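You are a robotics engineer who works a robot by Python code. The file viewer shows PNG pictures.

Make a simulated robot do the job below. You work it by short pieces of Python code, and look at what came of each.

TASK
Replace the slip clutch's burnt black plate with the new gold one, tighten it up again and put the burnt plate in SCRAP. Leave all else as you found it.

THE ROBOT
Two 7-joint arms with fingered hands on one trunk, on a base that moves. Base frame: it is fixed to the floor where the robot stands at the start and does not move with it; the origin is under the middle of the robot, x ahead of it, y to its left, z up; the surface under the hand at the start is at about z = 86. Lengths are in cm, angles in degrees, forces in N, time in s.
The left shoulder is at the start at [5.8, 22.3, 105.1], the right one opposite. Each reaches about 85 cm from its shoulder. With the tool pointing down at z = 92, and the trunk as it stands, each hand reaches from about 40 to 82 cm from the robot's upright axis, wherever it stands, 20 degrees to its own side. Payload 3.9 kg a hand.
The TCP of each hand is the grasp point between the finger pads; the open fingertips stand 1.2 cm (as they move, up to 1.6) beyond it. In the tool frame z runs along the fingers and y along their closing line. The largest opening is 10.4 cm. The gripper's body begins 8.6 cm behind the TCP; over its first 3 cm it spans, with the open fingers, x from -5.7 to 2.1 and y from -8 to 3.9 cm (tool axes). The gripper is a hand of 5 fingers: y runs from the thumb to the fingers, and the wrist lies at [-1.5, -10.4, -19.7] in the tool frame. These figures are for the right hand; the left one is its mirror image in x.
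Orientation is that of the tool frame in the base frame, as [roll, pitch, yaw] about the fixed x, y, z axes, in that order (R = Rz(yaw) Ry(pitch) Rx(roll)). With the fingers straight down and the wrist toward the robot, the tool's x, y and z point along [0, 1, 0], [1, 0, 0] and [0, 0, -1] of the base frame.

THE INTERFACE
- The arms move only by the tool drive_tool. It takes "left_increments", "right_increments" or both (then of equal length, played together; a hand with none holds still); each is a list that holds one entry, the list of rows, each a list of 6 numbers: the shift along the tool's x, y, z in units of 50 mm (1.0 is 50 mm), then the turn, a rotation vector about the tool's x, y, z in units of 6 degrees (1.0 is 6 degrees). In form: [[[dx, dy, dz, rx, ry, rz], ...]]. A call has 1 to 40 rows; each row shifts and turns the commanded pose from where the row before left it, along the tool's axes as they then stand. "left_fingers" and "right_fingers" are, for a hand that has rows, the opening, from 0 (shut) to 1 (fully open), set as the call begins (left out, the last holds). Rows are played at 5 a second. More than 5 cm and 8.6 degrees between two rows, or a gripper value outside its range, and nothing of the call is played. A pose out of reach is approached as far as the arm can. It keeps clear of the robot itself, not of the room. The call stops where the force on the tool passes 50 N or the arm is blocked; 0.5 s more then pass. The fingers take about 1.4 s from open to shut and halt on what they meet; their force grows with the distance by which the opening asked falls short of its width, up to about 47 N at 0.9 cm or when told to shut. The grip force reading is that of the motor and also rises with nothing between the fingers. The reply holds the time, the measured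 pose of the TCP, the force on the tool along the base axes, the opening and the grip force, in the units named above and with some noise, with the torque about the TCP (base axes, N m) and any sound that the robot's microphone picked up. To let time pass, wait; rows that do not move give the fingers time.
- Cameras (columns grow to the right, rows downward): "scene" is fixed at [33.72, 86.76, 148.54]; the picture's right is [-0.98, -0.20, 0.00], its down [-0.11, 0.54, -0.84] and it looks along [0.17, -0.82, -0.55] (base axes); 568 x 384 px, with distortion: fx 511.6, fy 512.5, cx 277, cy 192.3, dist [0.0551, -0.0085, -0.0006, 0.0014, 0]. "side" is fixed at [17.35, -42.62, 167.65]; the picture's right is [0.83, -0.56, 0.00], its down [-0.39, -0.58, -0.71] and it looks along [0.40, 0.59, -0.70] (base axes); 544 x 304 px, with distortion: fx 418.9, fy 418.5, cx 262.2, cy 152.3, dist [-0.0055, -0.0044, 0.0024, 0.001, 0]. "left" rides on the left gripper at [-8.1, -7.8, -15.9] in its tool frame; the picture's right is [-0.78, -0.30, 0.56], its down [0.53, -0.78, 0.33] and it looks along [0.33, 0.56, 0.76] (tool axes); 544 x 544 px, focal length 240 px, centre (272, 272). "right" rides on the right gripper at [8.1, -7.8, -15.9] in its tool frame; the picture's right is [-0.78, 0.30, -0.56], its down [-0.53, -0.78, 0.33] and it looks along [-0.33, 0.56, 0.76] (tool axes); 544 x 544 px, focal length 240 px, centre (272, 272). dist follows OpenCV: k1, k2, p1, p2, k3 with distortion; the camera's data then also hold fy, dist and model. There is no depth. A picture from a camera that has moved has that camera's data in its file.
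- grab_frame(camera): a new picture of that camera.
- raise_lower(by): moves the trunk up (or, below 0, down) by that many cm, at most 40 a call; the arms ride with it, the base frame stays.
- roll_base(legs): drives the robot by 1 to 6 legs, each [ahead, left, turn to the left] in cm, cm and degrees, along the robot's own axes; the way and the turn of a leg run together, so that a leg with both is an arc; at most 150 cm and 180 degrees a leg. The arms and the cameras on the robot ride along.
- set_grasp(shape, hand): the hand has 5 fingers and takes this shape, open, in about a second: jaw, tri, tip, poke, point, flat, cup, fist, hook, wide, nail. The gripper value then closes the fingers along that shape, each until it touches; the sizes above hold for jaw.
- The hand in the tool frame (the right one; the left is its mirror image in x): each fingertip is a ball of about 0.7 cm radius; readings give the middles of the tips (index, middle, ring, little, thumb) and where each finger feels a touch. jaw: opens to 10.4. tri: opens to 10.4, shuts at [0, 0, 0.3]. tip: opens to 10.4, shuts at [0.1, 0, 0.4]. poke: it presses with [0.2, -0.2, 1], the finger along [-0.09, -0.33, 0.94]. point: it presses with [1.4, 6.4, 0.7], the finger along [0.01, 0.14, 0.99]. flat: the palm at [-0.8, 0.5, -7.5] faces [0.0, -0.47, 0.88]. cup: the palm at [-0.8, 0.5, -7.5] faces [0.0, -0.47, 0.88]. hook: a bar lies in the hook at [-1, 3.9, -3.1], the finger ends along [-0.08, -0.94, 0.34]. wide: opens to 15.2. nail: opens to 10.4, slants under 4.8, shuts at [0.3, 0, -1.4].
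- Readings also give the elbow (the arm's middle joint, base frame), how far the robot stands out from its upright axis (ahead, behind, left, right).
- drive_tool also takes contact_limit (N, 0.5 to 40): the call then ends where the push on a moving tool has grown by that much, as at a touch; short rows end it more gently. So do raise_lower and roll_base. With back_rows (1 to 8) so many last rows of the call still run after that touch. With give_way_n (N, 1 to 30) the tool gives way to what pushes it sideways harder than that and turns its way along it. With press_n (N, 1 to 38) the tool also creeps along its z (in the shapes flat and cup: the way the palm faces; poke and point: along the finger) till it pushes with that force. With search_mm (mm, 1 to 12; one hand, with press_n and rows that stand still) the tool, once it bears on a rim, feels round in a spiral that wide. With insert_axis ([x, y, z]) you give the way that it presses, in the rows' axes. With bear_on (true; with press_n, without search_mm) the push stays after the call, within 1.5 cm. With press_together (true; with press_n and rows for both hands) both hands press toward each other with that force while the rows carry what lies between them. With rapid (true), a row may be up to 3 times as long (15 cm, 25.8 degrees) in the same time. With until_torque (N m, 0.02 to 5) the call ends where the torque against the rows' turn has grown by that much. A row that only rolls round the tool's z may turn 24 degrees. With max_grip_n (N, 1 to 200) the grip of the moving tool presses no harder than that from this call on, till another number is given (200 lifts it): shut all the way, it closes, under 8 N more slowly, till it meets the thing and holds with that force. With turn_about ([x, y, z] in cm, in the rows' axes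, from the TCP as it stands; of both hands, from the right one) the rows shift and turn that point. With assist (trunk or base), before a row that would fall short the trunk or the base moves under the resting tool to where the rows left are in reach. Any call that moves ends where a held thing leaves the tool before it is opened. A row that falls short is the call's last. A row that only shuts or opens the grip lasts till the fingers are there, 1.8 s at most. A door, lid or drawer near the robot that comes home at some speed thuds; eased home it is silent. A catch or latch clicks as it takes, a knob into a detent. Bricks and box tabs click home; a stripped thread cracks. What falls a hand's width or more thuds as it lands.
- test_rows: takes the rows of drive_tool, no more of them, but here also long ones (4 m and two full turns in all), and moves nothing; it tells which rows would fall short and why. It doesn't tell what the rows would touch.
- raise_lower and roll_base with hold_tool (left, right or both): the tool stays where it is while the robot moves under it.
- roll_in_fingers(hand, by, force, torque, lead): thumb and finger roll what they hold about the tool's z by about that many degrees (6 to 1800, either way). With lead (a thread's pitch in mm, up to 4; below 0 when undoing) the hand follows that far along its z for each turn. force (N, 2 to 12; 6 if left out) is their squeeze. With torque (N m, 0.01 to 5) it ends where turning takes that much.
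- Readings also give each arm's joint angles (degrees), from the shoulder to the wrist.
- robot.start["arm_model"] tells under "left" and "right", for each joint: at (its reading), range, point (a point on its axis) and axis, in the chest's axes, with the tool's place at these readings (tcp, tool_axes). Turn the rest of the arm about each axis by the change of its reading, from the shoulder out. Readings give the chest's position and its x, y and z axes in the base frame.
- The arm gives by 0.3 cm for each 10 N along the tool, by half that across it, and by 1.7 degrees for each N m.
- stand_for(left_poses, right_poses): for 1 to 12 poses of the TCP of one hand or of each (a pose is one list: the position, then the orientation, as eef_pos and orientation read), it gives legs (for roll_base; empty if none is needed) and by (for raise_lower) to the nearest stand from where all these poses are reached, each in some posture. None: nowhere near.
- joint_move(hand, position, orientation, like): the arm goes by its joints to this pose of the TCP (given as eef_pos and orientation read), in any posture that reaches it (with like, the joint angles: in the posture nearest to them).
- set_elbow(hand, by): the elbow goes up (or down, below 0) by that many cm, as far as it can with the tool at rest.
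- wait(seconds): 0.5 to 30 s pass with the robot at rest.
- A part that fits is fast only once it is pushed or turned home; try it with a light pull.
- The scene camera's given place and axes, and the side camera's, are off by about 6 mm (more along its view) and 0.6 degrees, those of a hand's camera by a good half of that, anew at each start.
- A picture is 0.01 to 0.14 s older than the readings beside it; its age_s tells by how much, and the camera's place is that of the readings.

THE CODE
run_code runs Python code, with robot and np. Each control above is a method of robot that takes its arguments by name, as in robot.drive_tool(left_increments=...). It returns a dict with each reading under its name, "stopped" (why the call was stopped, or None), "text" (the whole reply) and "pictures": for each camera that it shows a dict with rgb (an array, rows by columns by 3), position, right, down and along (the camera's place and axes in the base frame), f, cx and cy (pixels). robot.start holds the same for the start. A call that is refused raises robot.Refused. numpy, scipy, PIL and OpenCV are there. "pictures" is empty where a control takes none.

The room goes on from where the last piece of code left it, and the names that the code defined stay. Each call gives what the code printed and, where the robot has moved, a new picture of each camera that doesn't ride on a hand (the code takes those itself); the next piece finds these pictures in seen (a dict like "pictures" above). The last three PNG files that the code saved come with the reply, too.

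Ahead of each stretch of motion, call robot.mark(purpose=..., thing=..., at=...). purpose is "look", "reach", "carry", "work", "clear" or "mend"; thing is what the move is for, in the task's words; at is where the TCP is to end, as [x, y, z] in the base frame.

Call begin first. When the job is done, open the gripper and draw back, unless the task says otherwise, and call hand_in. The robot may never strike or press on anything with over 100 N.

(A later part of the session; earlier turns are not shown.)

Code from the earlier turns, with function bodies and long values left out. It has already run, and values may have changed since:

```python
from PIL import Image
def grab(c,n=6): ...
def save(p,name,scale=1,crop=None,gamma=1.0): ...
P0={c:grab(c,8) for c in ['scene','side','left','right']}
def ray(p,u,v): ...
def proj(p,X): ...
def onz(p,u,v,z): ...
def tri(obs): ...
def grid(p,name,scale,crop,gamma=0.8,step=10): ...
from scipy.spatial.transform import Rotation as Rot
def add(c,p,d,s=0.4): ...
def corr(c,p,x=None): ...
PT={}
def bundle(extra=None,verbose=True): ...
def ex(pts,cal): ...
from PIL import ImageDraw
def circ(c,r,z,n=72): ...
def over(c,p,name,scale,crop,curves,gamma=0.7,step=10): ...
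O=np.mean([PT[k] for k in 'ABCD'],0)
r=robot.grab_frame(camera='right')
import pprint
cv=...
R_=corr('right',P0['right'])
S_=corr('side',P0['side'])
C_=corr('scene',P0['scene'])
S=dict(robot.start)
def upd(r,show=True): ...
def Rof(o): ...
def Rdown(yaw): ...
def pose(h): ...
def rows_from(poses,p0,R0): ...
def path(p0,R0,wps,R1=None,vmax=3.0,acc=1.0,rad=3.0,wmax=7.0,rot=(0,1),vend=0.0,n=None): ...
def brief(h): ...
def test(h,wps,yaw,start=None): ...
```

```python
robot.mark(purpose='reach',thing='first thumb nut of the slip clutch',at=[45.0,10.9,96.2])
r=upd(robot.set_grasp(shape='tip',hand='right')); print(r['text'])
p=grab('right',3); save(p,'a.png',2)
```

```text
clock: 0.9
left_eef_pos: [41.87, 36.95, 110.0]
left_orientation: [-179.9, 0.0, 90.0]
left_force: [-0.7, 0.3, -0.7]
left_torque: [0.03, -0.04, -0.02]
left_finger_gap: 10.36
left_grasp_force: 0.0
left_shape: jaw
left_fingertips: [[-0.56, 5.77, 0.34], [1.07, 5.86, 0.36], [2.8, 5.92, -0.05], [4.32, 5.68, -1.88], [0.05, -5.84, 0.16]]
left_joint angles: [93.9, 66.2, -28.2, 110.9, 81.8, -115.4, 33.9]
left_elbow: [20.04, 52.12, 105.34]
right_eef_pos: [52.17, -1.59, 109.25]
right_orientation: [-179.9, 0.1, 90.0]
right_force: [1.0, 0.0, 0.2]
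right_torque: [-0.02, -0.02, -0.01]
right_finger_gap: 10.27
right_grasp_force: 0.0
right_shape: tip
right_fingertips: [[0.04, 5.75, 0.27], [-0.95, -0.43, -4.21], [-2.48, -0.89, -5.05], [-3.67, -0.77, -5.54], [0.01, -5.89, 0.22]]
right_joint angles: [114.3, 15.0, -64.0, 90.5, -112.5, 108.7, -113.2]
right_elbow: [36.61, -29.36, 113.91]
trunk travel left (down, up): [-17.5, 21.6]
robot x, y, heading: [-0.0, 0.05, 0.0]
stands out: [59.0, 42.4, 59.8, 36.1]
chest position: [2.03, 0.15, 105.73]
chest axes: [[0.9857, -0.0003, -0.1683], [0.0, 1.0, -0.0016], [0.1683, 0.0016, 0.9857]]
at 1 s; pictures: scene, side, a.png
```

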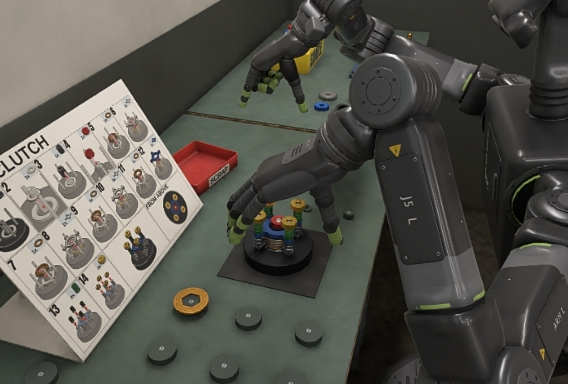

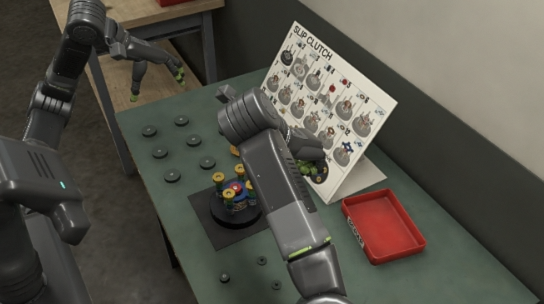

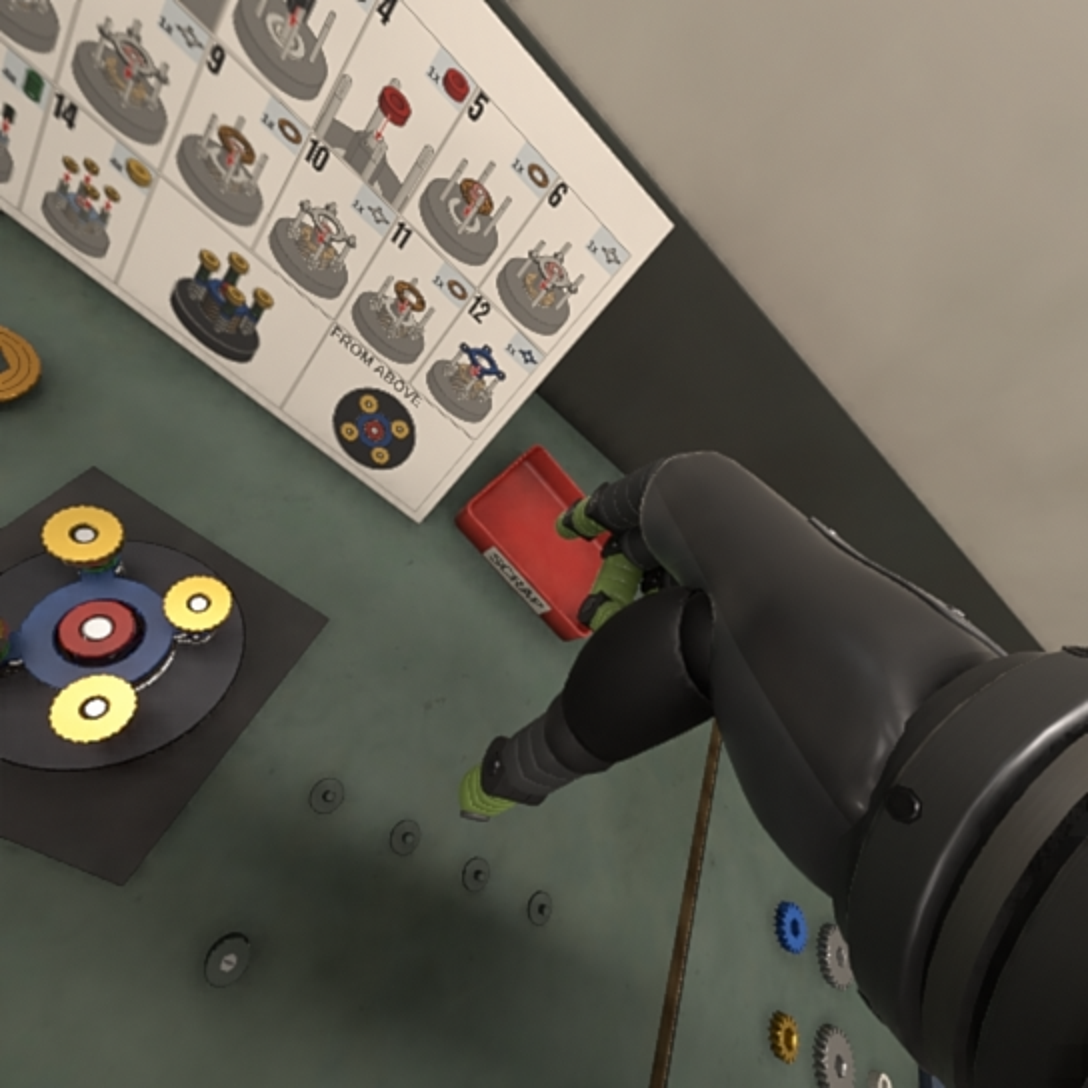

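```python
LOG=[]
def drive(h,poses,fingers=None,start=None,extra_rows=0,**kw):
    p0,R0=start if start is not None else pose(h)
    rows=rows_from(poses,p0,R0)+[[0.0]*6]*extra_rows
    a={h+'_increments':[rows]}
    if fingers is not None: a[h+'_fingers']=float(fingers)
    r=upd(robot.drive_tool(**a,**kw)); LOG.append(r['text']); brief(h)
    t=[l for l in r['text'].split('\n') if not l.startswith(('clock','left_','right_','trunk travel','robot x','stands out','chest'))]
    if t: print('   ',t)
    return r
def go(h,wps,yaw=None,fingers=None,R1=None,pk={},**kw):
    p0,R0=pose(h)
    if R1 is None: R1=Rdown(yaw)
    return drive(h,path(p0,R0,wps,R1,**pk),fingers,**kw)
YR=105
c=PT['C']
r=go('right',[[c[0],c[1],105],[c[0],c[1],100]],YR,0.42,pk=dict(rad=4))
print(r['text'])
P1=grab('right',5); S1=dict(S)
cv=[(circ(PT[k],0.3,96.09),'red') for k in 'ABCD']+[(circ(PT[k],1.4,96.25),'red') for k in 'ABCD']+[(PT[k],'cyan') for k in PT if k in('mpp','mmm','mmp','gold','pm1','br','O','sp')]
p,R=pose('right')
cv+=[(p+R@np.array(t),'magenta') for t in S['right_fingertips']]
over('right',P1,'a.png',2,(0,0,544,544),cv,step=50)
over('right',P1,'b.png',6,(130,230,330,420),cv)
```

```text
right t 4.0 pos [44.99, 10.89, 100.26] ori [-179.9, -0.2, 105.0] F [0.1, -0.1, 0.2] T [0.02, 0.0, 0.01] gap 4.37 grip 0.0 stopped None
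    ["right joints allow a turn about the tool's z of: [70.0, -60.0]"]
clock: 4.0
left_eef_pos: [41.88, 36.96, 110.0]
left_orientation: [-179.9, 0.0, 90.0]
left_force: [-0.4, -0.4, -0.3]
left_torque: [-0.02, 0.02, 0.0]
left_finger_gap: 10.36
left_grasp_force: 0.1
left_shape: jaw
left_fingertips: [[-0.56, 5.77, 0.34], [1.07, 5.86, 0.36], [2.8, 5.92, -0.05], [4.32, 5.68, -1.88], [0.05, -5.84, 0.16]]
left_joint angles: [94.1, 66.1, -28.2, 110.8, 81.7, -115.6, 33.9]
left_elbow: [19.81, 51.92, 105.26]
right_eef_pos: [44.99, 10.89, 100.26]
right_orientation: [-179.9, -0.2, 105.0]
right_force: [0.1, -0.1, 0.2]
right_torque: [0.02, 0.0, 0.01]
right_finger_gap: 4.37
right_grasp_force: 0.0
right_shape: tip
right_fingertips: [[0.0, 2.72, 0.41], [-0.9, -0.43, -4.69], [-2.5, -0.78, -5.61], [-3.61, -0.77, -6.2], [-0.05, -3.02, 0.28]]
right_joint angles: [118.0, 5.6, -80.9, 99.7, -106.5, 90.7, -100.5]
right_elbow: [36.89, -23.48, 115.8]
right joints allow a turn about the tool's z of: [70.0, -60.0]
trunk travel left (down, up): [-17.5, 21.6]
robot x, y, heading: [-0.0, 0.05, 0.0]
stands out: [50.0, 42.4, 59.8, 29.0]
chest position: [2.02, 0.25, 105.53]
chest axes: [[0.9856, -0.0004, -0.1688], [0.0, 1.0, -0.0021], [0.1688, 0.0021, 0.9856]]
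at 4 s; pictures: scene, side, a.png, b.png
```

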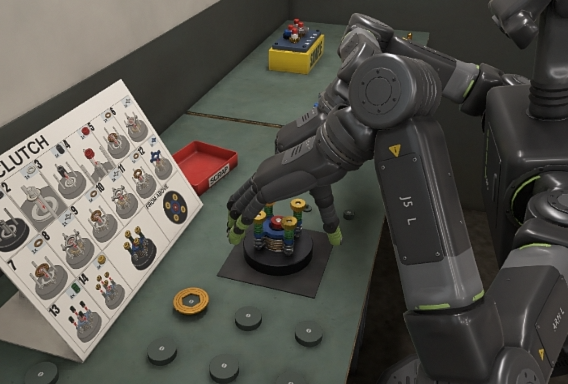

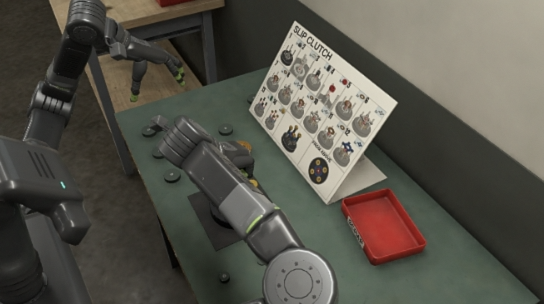

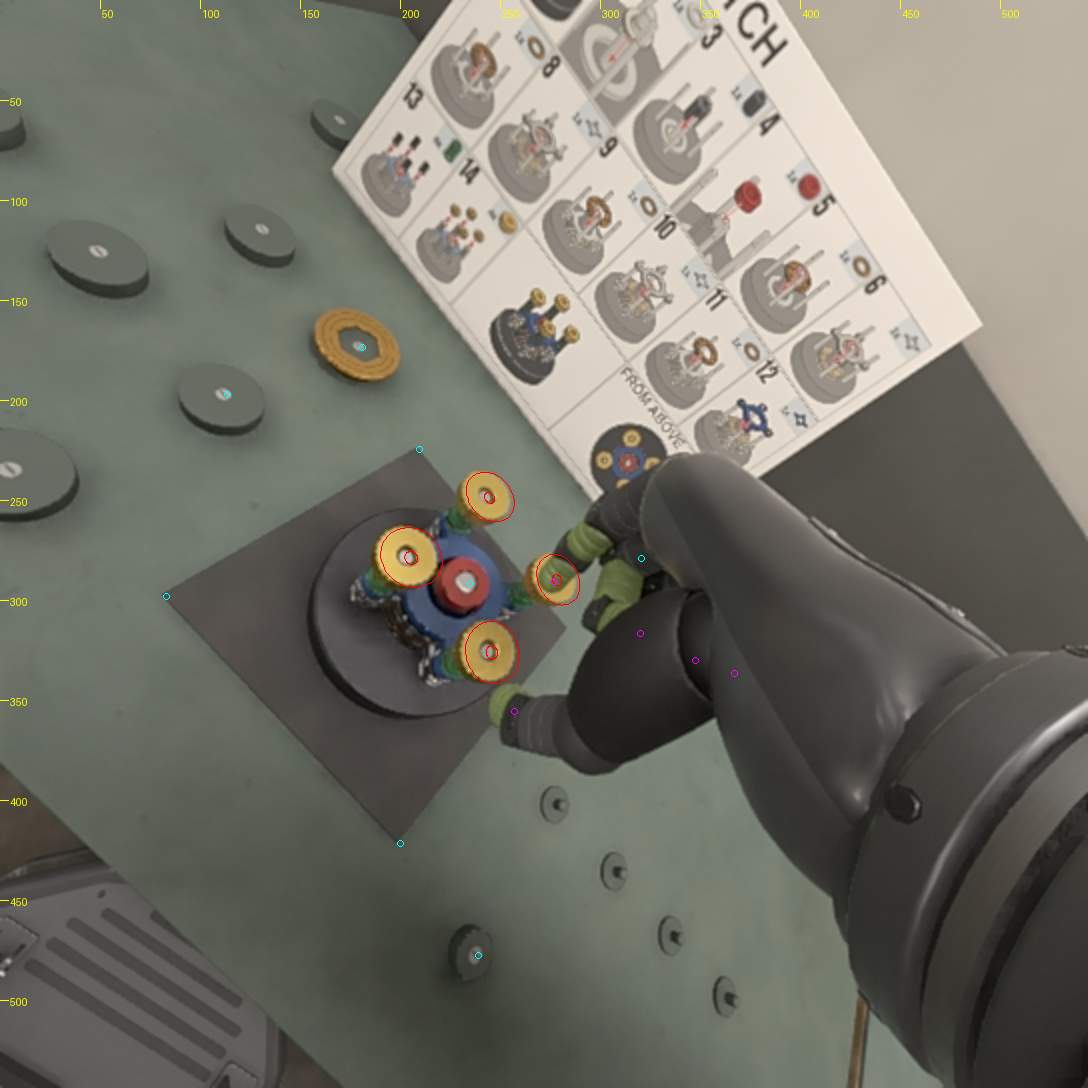

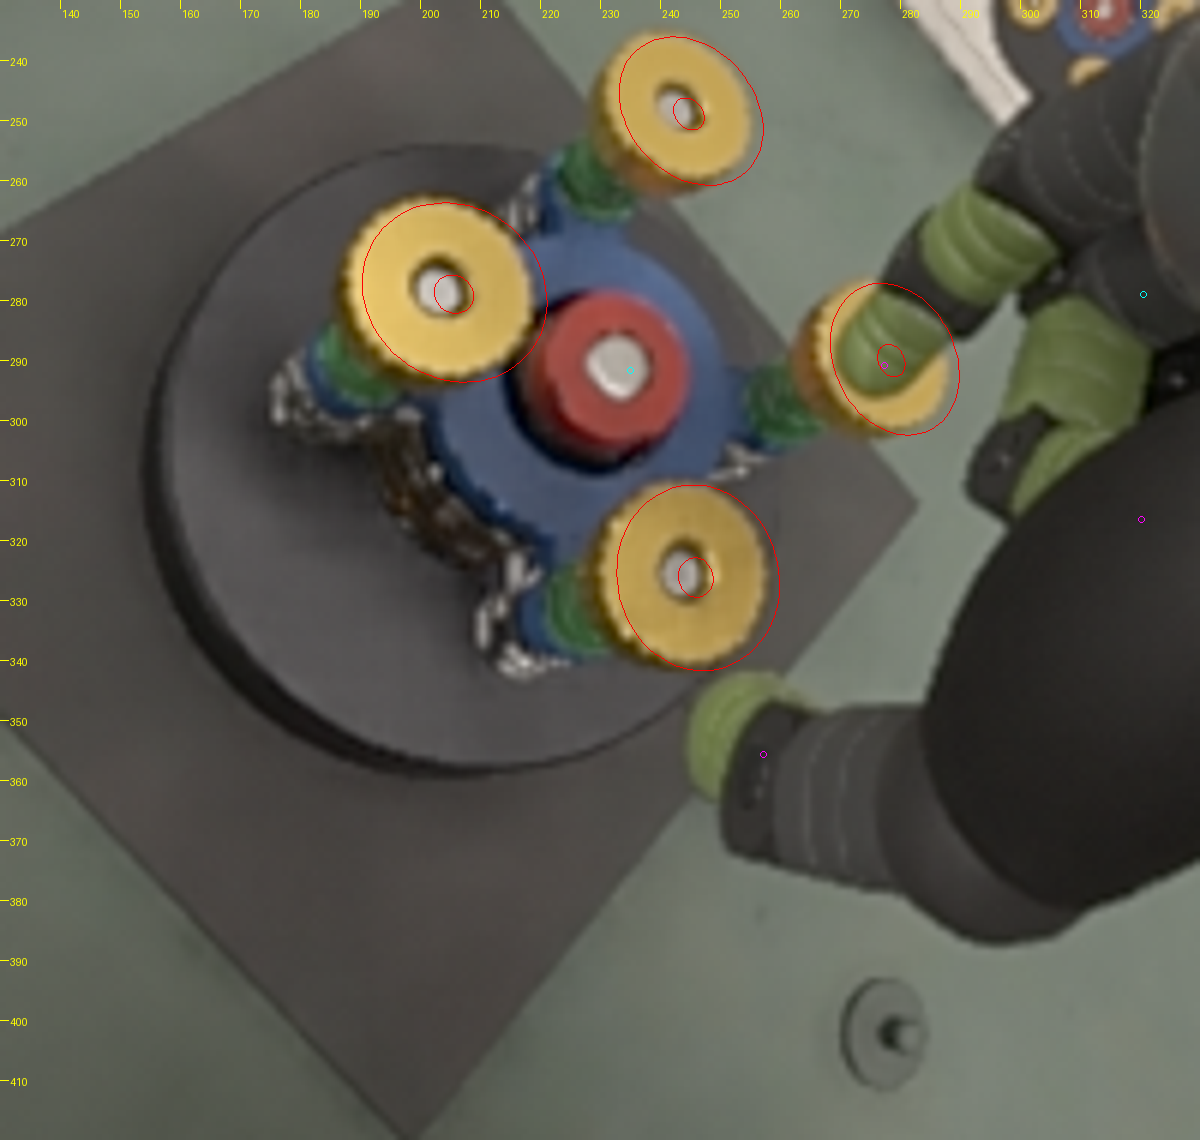

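```python
def spot(p,u,v,rad=4,it=3):
    a=p['rgb'].astype(float); g=a.min(2)
    for _ in range(it):
        yy,xx=np.mgrid[0:g.shape[0],0:g.shape[1]]
        m=(xx+.5-u)**2+(yy+.5-v)**2<=rad*rad
        lo,hi=np.percentile(g[m],15),g[m].max()
        w=np.clip((g-(lo+0.35*(hi-lo)))/(0.35*(hi-lo)),0,1)*m
        u,v=(w*(xx+.5)).sum()/w.sum(),(w*(yy+.5)).sum()/w.sum()
    return float(u),float(v)
def auto(c,p,names,s=0.4,show=True):
    q=corr(c,p);d={}
    for n in names:
        u,v=proj(q,PT[n])[0]
        if not(6<u<538 and 6<v<538): continue
        dist=np.linalg.norm(PT[n]-q['position'])
        rad=max(3.5,{'O':0.85}.get(n,0.55)*240/dist)
        d[n]=spot(p,u,v,rad,4)
        if show: print(n,np.round([u,v],1),np.round(np.array(d[n])-[u,v],2))
    return d
MOUNT={}
for h,sx in (('right',1),('left',-1)):
    p=P0[h];pp=np.array(robot.start[h+'_eef_pos']);R=Rof(robot.start[h+'_orientation'])
    MOUNT[h]=(R.T@(p['position']-pp),R.T@np.stack([p['right'],p['down'],p['along']],1))
    print(h,MOUNT[h])
def toolpose(h,p):
    Rc=np.stack([p['right'],p['down'],p['along']],1);R=Rc@MOUNT[h][1].T
    return p['position']-R@MOUNT[h][0],Rot.from_matrix(R).as_euler('xyz',degrees=True)
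for i in range(4):
    p=robot.grab_frame(camera='right')['pictures']['right']; print(toolpose('right',p),p['age_s'])
d=auto('right',P1,['A','C','D','O','gold','pm1','pm2','pfar','pn1','sp','pbeh'])
```

```text
right (array([  8.1022718 ,  -7.72772881, -15.8807021 ]), array([[-0.77597132, -0.5355241 , -0.33346903],
       [ 0.29732941, -0.7766221 ,  0.55533064],
       [-0.55636631,  0.33179113,  0.7619151 ]]))
left (array([ -8.22197491,  -7.57      , -16.06437451]), array([[-0.77747131,  0.53321747,  0.33357217],
       [-0.2943    , -0.7771    ,  0.5563    ],
       [ 0.5558439 ,  0.33423115,  0.76108335]]))
(array([ 44.8166888 ,  10.90411581, 100.19359834]), array([-179.90031473,   -0.21680609,  104.87628312])) 0.055
(array([ 44.8166888 ,  10.90411581, 100.19359834]), array([-179.90031473,   -0.21680609,  104.87628312])) 0.055
(array([ 44.8166888 ,  10.90411581, 100.19359834]), array([-179.90031473,   -0.21680609,  104.87628312])) 0.055
(array([ 44.8166888 ,  10.90411581, 100.19359834]), array([-179.90031473,   -0.21680609,  104.87628312])) 0.055
A [244.8 249. ] [-2.1  -0.58]
C [246.  326.2] [-1.91 -0.56]
D [205.7 279.1] [-3.05 -0.21]
O [235.1 291.8] [-2.5  -0.33]
gold [181.1 173.6] [-1.61 -0.49]
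pm1 [113.8 197.3] [-2.1  -0.13]
pm2 [ 51.6 125.9] [-1.35  0.11]
pfar [133.2 115.2] [-2.14 -0.59]
pn1 [  6.8 234.7] [0.24 0.01]
sp [239.1 477.8] [-1.38 -0.32]
pbeh [171.5  60.9] [-1.54 -0.83]
at 4 s; pictures: none, as the robot has not moved
```

```python
d.pop('pn1'); add('right',P1,d)
add('right',P1,dict(mmp=(81.5,298.5),bl=(165.7,85.5)),1.0)
s=bundle(ex)
p,R=pose('right')
print('C in tool frame',R.T@(PT['C']-p))
```

```text
scene [ 0.2  -0.11 -0.39 -0.01  0.03 -0.39]
side [ 0.21  0.14 -0.42 -0.09  0.2   0.29]
left [-0.    0.24 -0.25 -0.09  0.08  0.03]
right [ 0.04 -0.06  0.27 -0.09  0.03  0.46]
A [51.17 15.99 95.85]
B [50.6  10.33 95.85]
C [44.94 10.91 95.87]
D [45.51 16.6  95.85]
O [48.04 13.45 93.49]
bl [71.3  43.8  85.83]
br [66.88  1.66 86.12]
gold [59.49 29.77 86.77]
mmm [37.79  5.71 85.68]
mmp [39.62 23.63 85.67]
mpp [57.59 21.81 85.68]
pbeh [75.47 47.35 86.77]
pfar [60.51 39.78 86.77]
pm1 [49.45 30.8  86.76]
pm2 [50.53 40.79 86.76]
pm3 [51.54 50.87 86.77]
pn1 [39.43 31.86 86.77]
pn2 [40.46 41.87 86.77]
sp [36.02 -1.21 86.69]
('left', {'gold': [0.1, 0.0], 'pfar': [-0.0, 0.1], 'pm1': [0.0, 0.0], 'pm2': [0.1, -0.2], 'pm3': [-0.0, 0.0], 'pn1': [-0.0, -0.1], 'pn2': [0.0, 0.1], 'pbeh': [-0.1, 0.1], 'mpp': [-0.2, 0.1], 'mmp': [-0.0, -0.0], 'bl': [-0.1, 0.2], 'A': [0.0, -0.1], 'B': [-0.1, -0.1], 'D': [-0.0, 0.1], 'O': [0.0, 0.1], 'br': [0.2, -0.1]})
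('side', {'pm1': [0.0, -0.2], 'pm2': [0.0, 0.0], 'pm3': [0.1, 0.0], 'pn1': [0.1, -0.0], 'pn2': [0.1, -0.1], 'mmp': [-0.4, 0.1], 'mmm': [-0.2, 0.1], 'sp': [0.4, 0.2], 'D': [-0.2, -0.1], 'C': [0.3, -0.0], 'A': [-0.0, -0.2], 'O': [0.1, 0.0], 'br': [-0.3, 0.1]})
('scene', {'gold': [-0.1, 0.0], 'pfar': [0.0, 0.1], 'pm1': [0.2, 0.0], 'pm2': [-0.1, -0.2], 'pn1': [0.2, 0.1], 'pbeh': [-0.0, -0.1], 'mpp': [-0.1, 0.0], 'mmp': [-0.1, -0.4], 'bl': [-0.0, -0.1], 'br': [-0.2, 0.2], 'sp': [0.1, -0.4], 'O': [0.1, 0.2], 'D': [0.2, 0.1], 'C': [-0.1, 0.2]})
('right', {'A': [-0.1, -0.0], 'B': [-0.0, 0.1], 'C': [0.1, 0.0], 'O': [-0.1, -0.0], 'mpp': [0.1, 0.3], 'mmm': [0.0, -0.1], 'sp': [-0.2, -0.1], 'br': [0.0, -0.2]})
('right', {'A': [0.1, 0.1], 'C': [-0.2, 0.1], 'D': [0.3, -0.1], 'O': [0.4, -0.0], 'gold': [-0.0, 0.0], 'pm1': [0.1, -0.1], 'pm2': [-0.3, -0.0], 'pfar': [0.1, 0.0], 'sp': [-0.1, 0.0], 'pbeh': [-0.1, 0.1], 'mmp': [-0.3, -0.2], 'bl': [0.4, 0.4]})
C in tool frame [ 0.01554418 -0.03089473  4.39233967]
at 4 s; pictures: none, as the robot has not moved
```

```python
c=PT['C']
r=go('right',[[44.97,10.91,96.05]],YR,pk=dict(vmax=1.0,acc=0.5),contact_limit=6)
print(S['right_fingertips'])
P2=grab('right',1); print(toolpose('right',P2))
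cv=[(circ(PT[k],0.3,PT[k][2]),'red') for k in 'ABCD']+[(circ(PT[k],1.4,PT[k][2]+.16),'red') for k in 'ABCD']
p,R=pose('right')
cv+=[(p+R@np.array(t),'magenta') for t in S['right_fingertips']]
over('right',P2,'b.png',6,(150,210,330,400),cv)
save(seen['scene'],'a.png',8,(220,150,340,280),0.7)
```

```text
right t 6.2 pos [44.84, 10.86, 95.83] ori [179.7, 0.4, 104.9] F [-0.2, -0.6, 0.1] T [0.0, 0.0, 0.02] gap 4.37 grip 0.0 stopped None
    ["right joints allow a turn about the tool's z of: [80.0, -60.0]"]
[[0.0, 2.72, 0.41], [-0.9, -0.43, -4.69], [-2.5, -0.78, -5.61], [-3.61, -0.77, -6.2], [-0.05, -3.02, 0.28]]
(array([44.84630294, 10.95141122, 95.85047268]), array([179.6538663 ,   0.31253118, 104.80442428]))
at 6 s; pictures: scene, side, b.png, a.png
```

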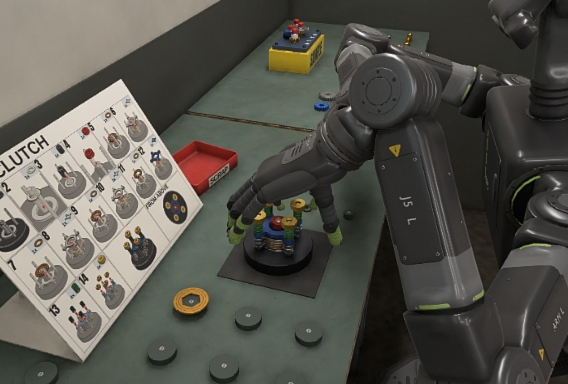

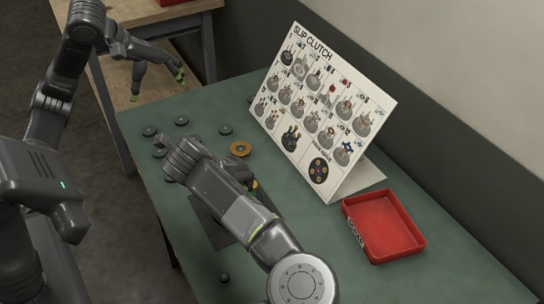

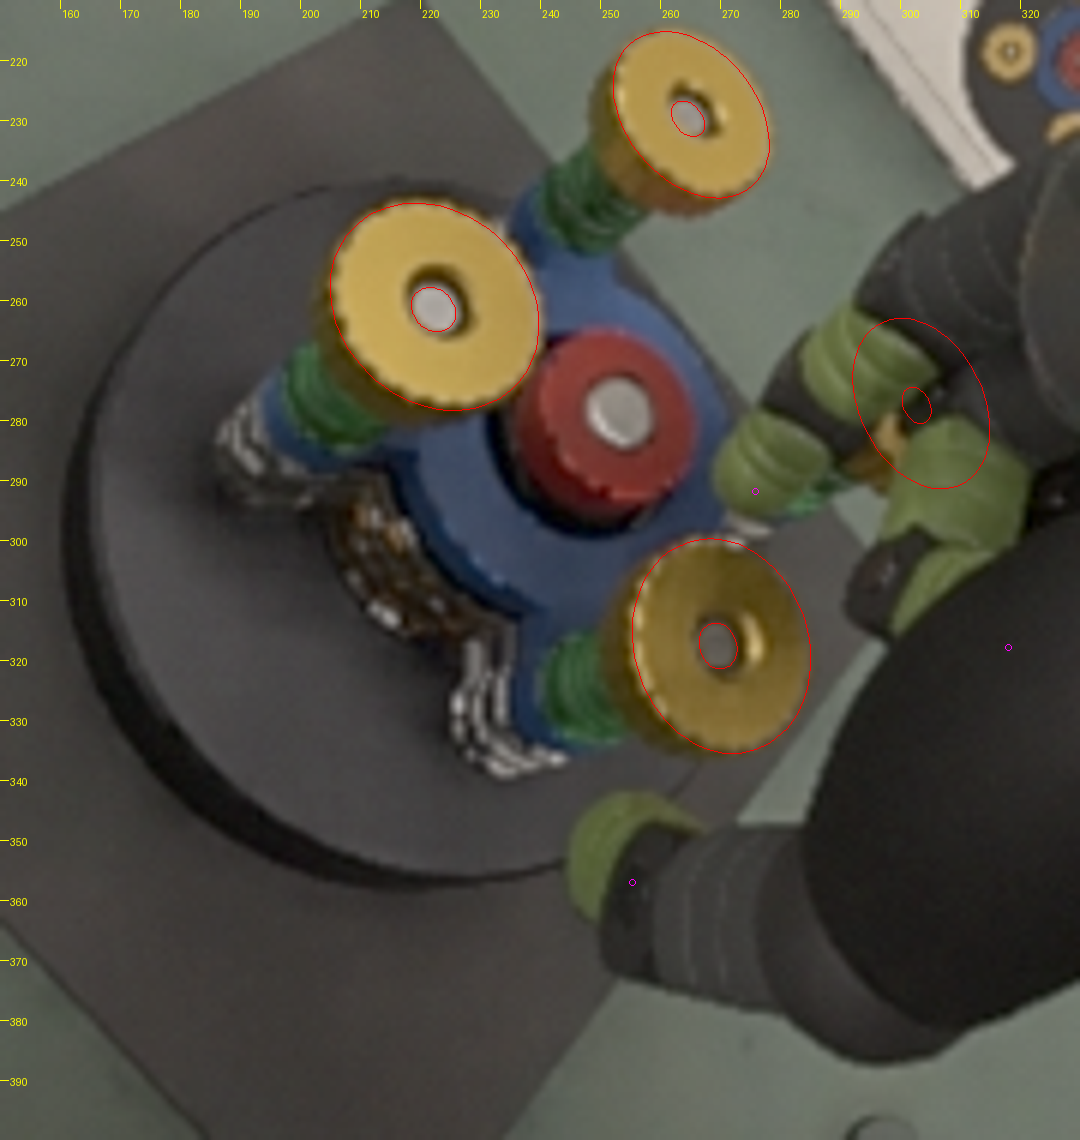

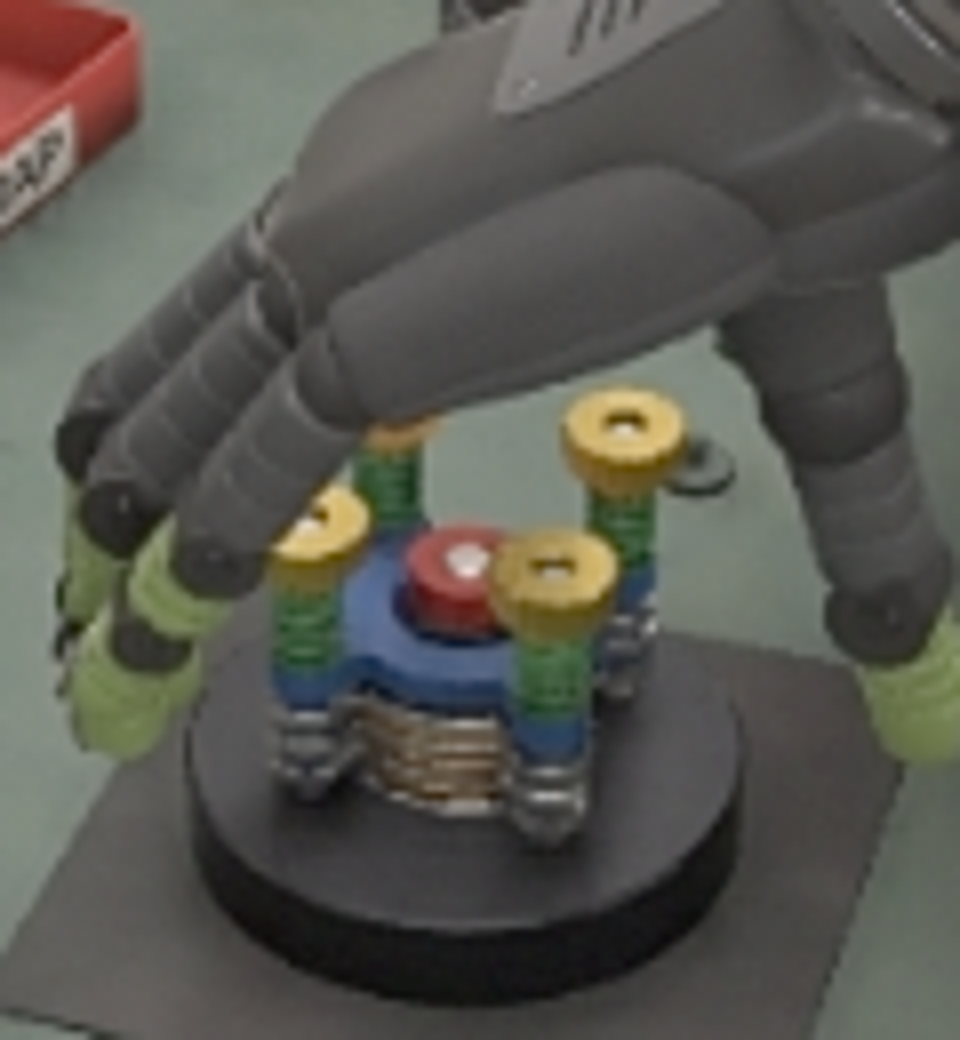

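```python
pm=np.array(S1['right_eef_pos']);Rm=Rof(S1['right_orientation'])
Rc0=Rdown(105);pc0=np.array([45.01,10.91,100.0])
CMD={'right':(pc0+Rc0@Rm.T@(np.array([44.97,10.91,96.05])-pm),Rc0@Rm.T@Rdown(105)),'left':(np.array(robot.start['left_eef_pos']),Rof(robot.start['left_orientation']))}
print(CMD['right'][0],Rot.from_matrix(CMD['right'][1]).as_euler('xyz',degrees=True))
def drive(h,poses,fingers=None,extra_rows=0,**kw):
    p0,R0=CMD[h]
    rows=rows_from(poses,p0,R0)+[[0.0]*6]*extra_rows
    a={h+'_increments':[rows]}
    if fingers is not None: a[h+'_fingers']=float(fingers)
    r=upd(robot.drive_tool(**a,**kw)); LOG.append(r['text']); brief(h)
    if poses: CMD[h]=(np.array(poses[-1][0],float),poses[-1][1])
    if r['stopped'] or 'press_n' in kw or 'give_way_n' in kw:
        CMD[h]=(pose(h)[0],CMD[h][1] if np.degrees(Rot.from_matrix(pose(h)[1].T@CMD[h][1]).magnitude())<1 else pose(h)[1])
    else: print('    err',np.round(pose(h)[0]-CMD[h][0],2))
    extra(r); return r
def extra(r):
    t=[l for l in r['text'].split('\n') if not l.startswith(('clock','left_','right_','trunk travel','robot x','stands out','chest','right joints allow','left joints allow'))]
    if t: print('   ',t)
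def go(h,wps,yaw=None,fingers=None,R1=None,pk={},**kw):
    p0,R0=CMD[h]
    if R1 is None: R1=R0 if yaw is None else Rdown(yaw)
    return drive(h,path(p0,R0,wps,R1,**pk),fingers,**kw)
def roll(h,by,**kw):
    z0=pose(h)[0]
    r=upd(robot.roll_in_fingers(hand=h,by=by,**kw)); LOG.append(r['text']); brief(h); extra(r)
    print('    tips',S[h+'_fingertips'][0],S[h+'_fingertips'][4])
    CMD[h]=(CMD[h][0]+np.array([0,0,pose(h)[0][2]-z0[2]]),CMD[h][1])
    return r
d=auto('right',P2,['A','D','O','gold','pm1','pm2','pfar','sp']); add('right',P2,d)
r=go('right',[[45.04,10.93,95.95]],YR,0.32,pk=dict(n=2))
robot.mark(purpose='work',thing='first thumb nut: unscrew',at=[45.0,10.9,96.8])
r=roll('right',-360,lead=-1.25,force=8)
print(r['text'])
P3=grab('right',1); print(toolpose('right',P3))
cv=[(circ(PT[k],0.3,PT[k][2]),'red') for k in 'ABCD']+[(circ(PT[k],1.4,PT[k][2]+.16),'red') for k in 'ABCD']
over('right',P3,'b.png',6,(150,210,330,400),cv)
P3s=grab('scene',1)
over('scene',P3s,'a.png',12,(235,180,320,270),cv)
```

```text
[45.00090113 10.91770675 95.78992188] [179.89999939   0.1999997  104.99965093]
A [264.7 229.8] [ 0.41 -0.19]
D [222.3 261.6] [0.02 0.09]
O [253.  279.3] [-0.28 -0.36]
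gold [187.1 152. ] [ 0.08 -0.33]
pm1 [112.3 173.2] [-0.06 -0.46]
pm2 [41.4 90. ] [ 0.32 -0.42]
pfar [133.7  85.7] [ 0.14 -0.62]
sp [257.5 493.9] [0.35 0.13]
right t 7.1 pos [44.99, 10.98, 96.09] ori [179.8, -0.2, 104.8] F [-2.3, -0.4, 0.0] T [0.0, 0.04, -0.05] gap 3.09 grip 0.1 stopped None
    err [-0.05  0.05  0.14]
right t 77.0 pos [44.04, 10.73, 96.26] ori [179.4, -0.2, 106.2] F [0.7, 0.2, -0.4] T [-0.01, -0.03, 0.0] gap 3.95 grip 0.0 stopped None
    ['fingers rolled: -360.0', 'strokes: 7']
    tips [0.02, 2.57, 0.44] [0.19, -2.64, 0.28]
clock: 77.0
left_eef_pos: [42.01, 37.05, 109.97]
left_orientation: [-179.9, 0.0, 90.0]
left_force: [-0.3, 0.8, -0.3]
left_mean force: [0.0, -0.05, 0.0]
left_torque: [-0.01, -0.01, 0.02]
left_finger_gap: 10.36
left_grasp_force: 0.0
left_shape: jaw
left_fingertips: [[-0.56, 5.77, 0.34], [1.07, 5.86, 0.36], [2.8, 5.92, -0.05], [4.32, 5.68, -1.88], [0.05, -5.84, 0.16]]
left_joint angles: [94.1, 66.1, -28.2, 110.8, 81.7, -115.6, 33.9]
left_elbow: [19.81, 51.92, 105.26]
right_eef_pos: [44.04, 10.73, 96.26]
right_orientation: [179.4, -0.2, 106.2]
right_force: [0.7, 0.2, -0.4]
right_mean force: [0.69, 0.0, -0.13]
right_torque: [-0.01, -0.03, 0.0]
right_finger_gap: 3.95
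right_grasp_force: 0.0
right_shape: tip
right_fingertips: [[0.02, 2.57, 0.44], [-0.85, -0.3, -4.83], [-2.5, -0.78, -5.61], [-3.75, -0.79, -6.4], [0.19, -2.64, 0.28]]
right_touch: [[0.01, 2.16, 0.4], -, -, -, -]
right_joint angles: [117.3, 6.8, -86.6, 105.1, -109.0, 85.8, -96.0]
right_elbow: [37.01, -24.21, 115.35]
trunk travel left (down, up): [-17.4, 21.7]
robot x, y, heading: [-0.0, 0.05, 0.0]
stands out: [49.6, 42.4, 59.8, 29.6]
chest position: [2.05, 0.26, 105.52]
chest axes: [[0.9856, -0.0004, -0.1691], [0.0, 1.0, -0.0022], [0.1691, 0.0021, 0.9856]]
fingers rolled: -360.0
strokes: 7
(array([44.07562942, 10.69364771, 96.21064883]), array([179.45046364,  -0.2333131 , 106.1730093 ]))
at 77 s; pictures: scene, side, b.png, a.png
```

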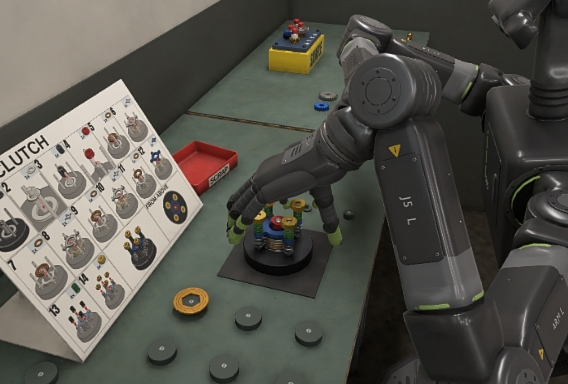

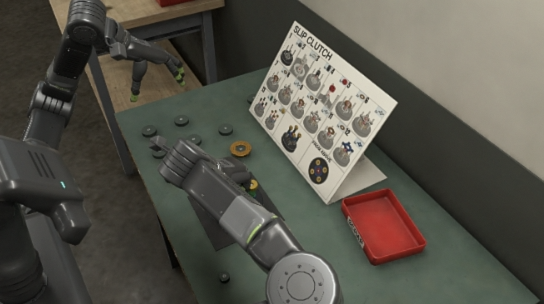

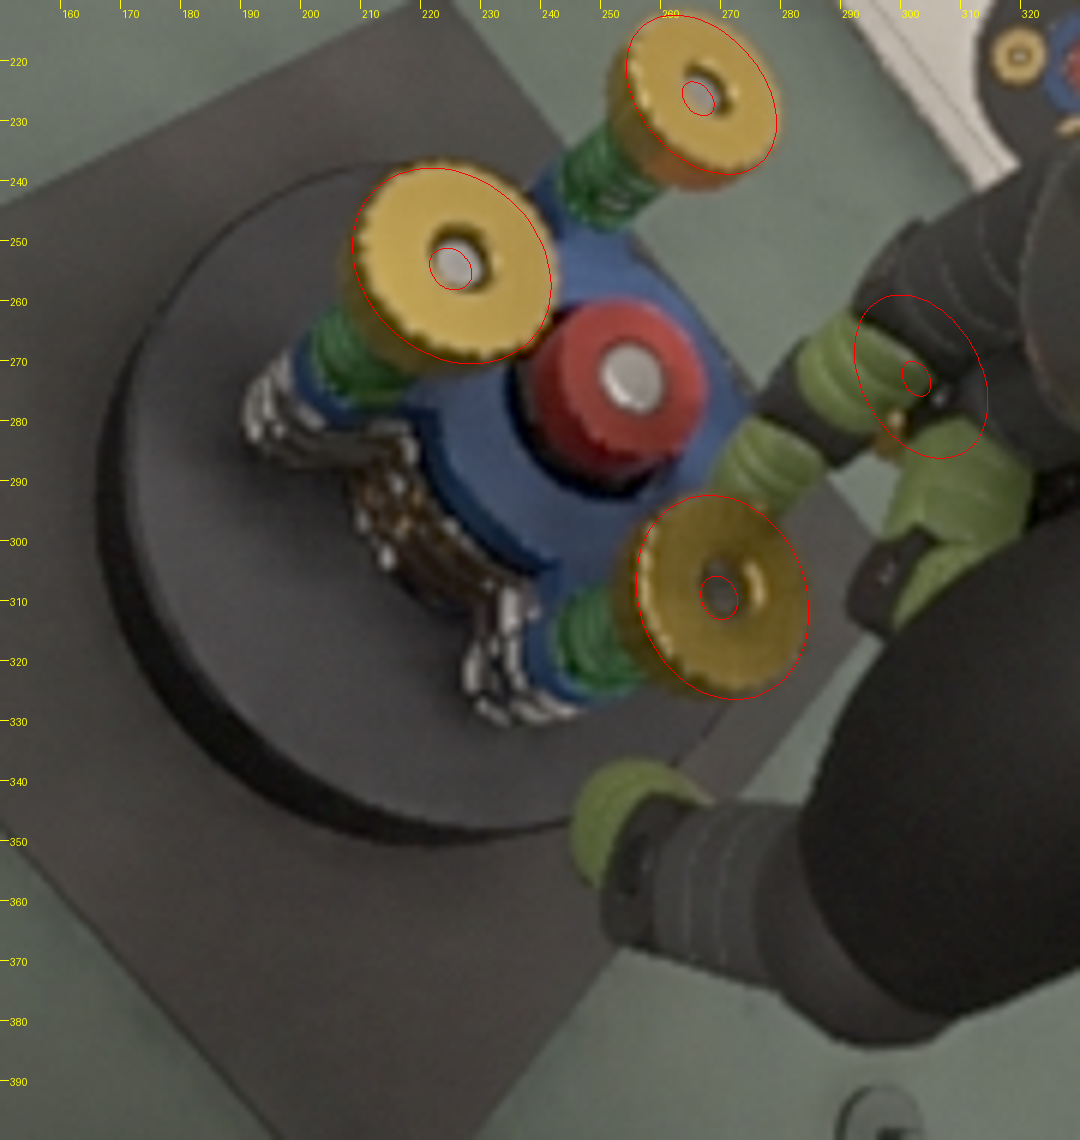

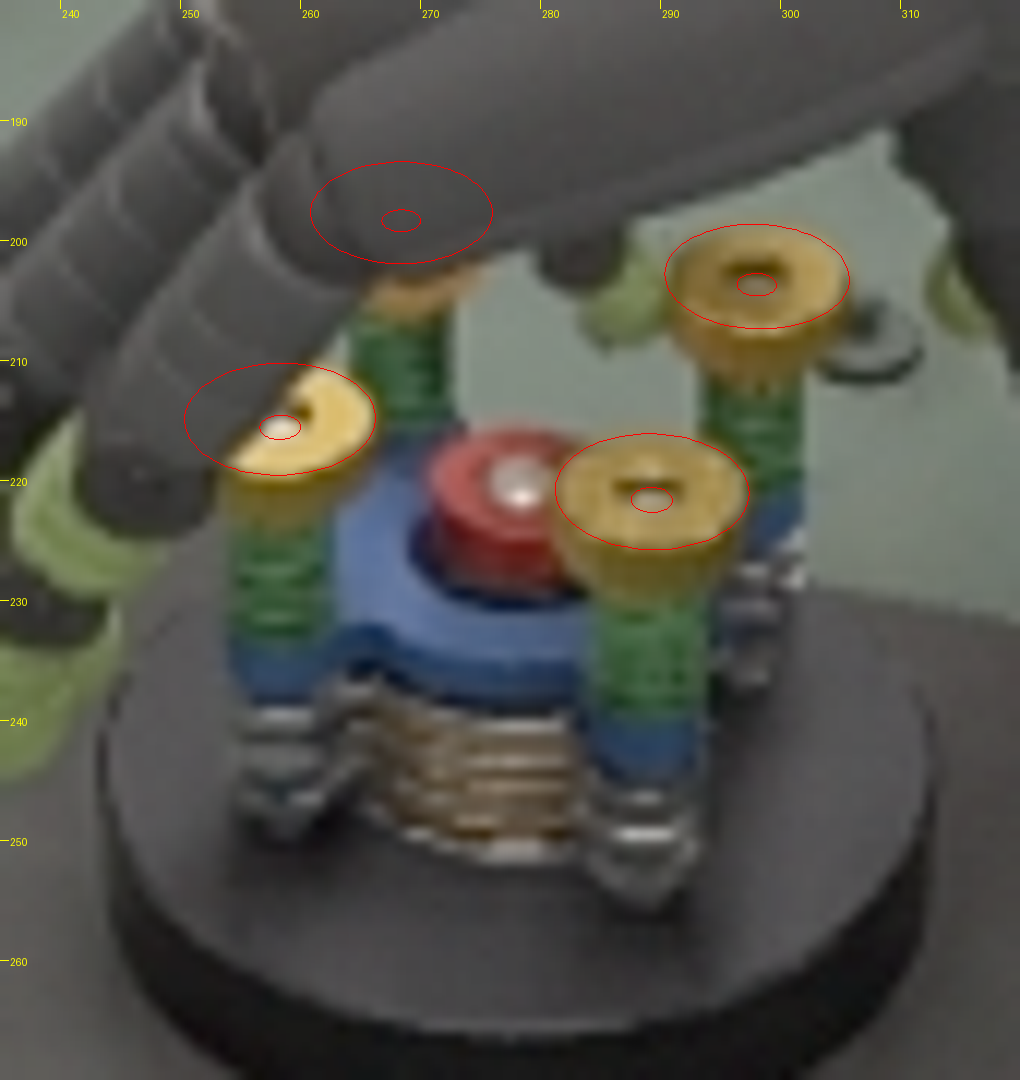

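```python
print(LOG[-2])
def side(ims,name,scale,crops,gamma=0.7):
    out=[]
    for p,c in zip(ims,crops):
        a=255*(np.clip(p['rgb'].astype(float),0,255)/255)**gamma
        im=Image.fromarray(a.round().astype(np.uint8)).crop(c); out.append(im.resize((im.width*scale,im.height*scale),Image.BICUBIC))
    W=sum(i.width for i in out);H=max(i.height for i in out);o=Image.new('RGB',(W,H));x=0
    for i in out: o.paste(i,(x,0));x+=i.width
    o.save(name)
side([P0['scene'],P3s],'a.png',18,[(280,190,320,230)]*2)
side([P2,P3],'b.png',8,[(235,260,320,385)]*2,0.55)
pl=grab('left',1)
side([P0['left'],pl],'c.png',8,[(460,135,544,260)]*2,0.7)
```

```text
clock: 7.1
left_eef_pos: [41.9, 36.88, 110.07]
left_orientation: [-179.9, 0.0, 90.0]
left_force: [0.7, 0.2, 0.7]
left_torque: [-0.01, 0.03, -0.01]
left_finger_gap: 10.36
left_grasp_force: 0.0
left_shape: jaw
left_fingertips: [[-0.56, 5.77, 0.34], [1.07, 5.86, 0.36], [2.8, 5.92, -0.05], [4.32, 5.68, -1.88], [0.05, -5.84, 0.16]]
left_joint angles: [94.1, 66.1, -28.2, 110.8, 81.7, -115.6, 33.9]
left_elbow: [19.81, 51.92, 105.26]
right_eef_pos: [44.99, 10.98, 96.09]
right_orientation: [179.8, -0.2, 104.8]
right_force: [-2.3, -0.4, 0.0]
right_torque: [0.0, 0.04, -0.05]
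right_finger_gap: 3.09
right_grasp_force: 0.1
right_shape: tip
right_fingertips: [[0.09, 1.82, 0.33], [-0.93, -0.4, -4.81], [-2.5, -0.78, -5.61], [-3.61, -0.77, -6.2], [0.05, -2.1, 0.15]]
right_touch: [[0.1, 1.21, 0.34], -, -, -, [-0.04, -1.51, 0.22]]
right_joint angles: [114.6, 5.8, -84.6, 102.8, -110.9, 88.3, -97.2]
right_elbow: [37.43, -23.57, 113.57]
right joints allow a turn about the tool's z of: [80.0, -60.0]
trunk travel left (down, up): [-17.5, 21.6]
robot x, y, heading: [-0.0, 0.05, 0.0]
stands out: [49.6, 42.4, 59.8, 29.1]
chest position: [1.98, 0.24, 105.53]
chest axes: [[0.9857, -0.0003, -0.1684], [0.0, 1.0, -0.002], [0.1684, 0.0019, 0.9857]]
at 77 s; pictures: a.png, b.png, c.png
```

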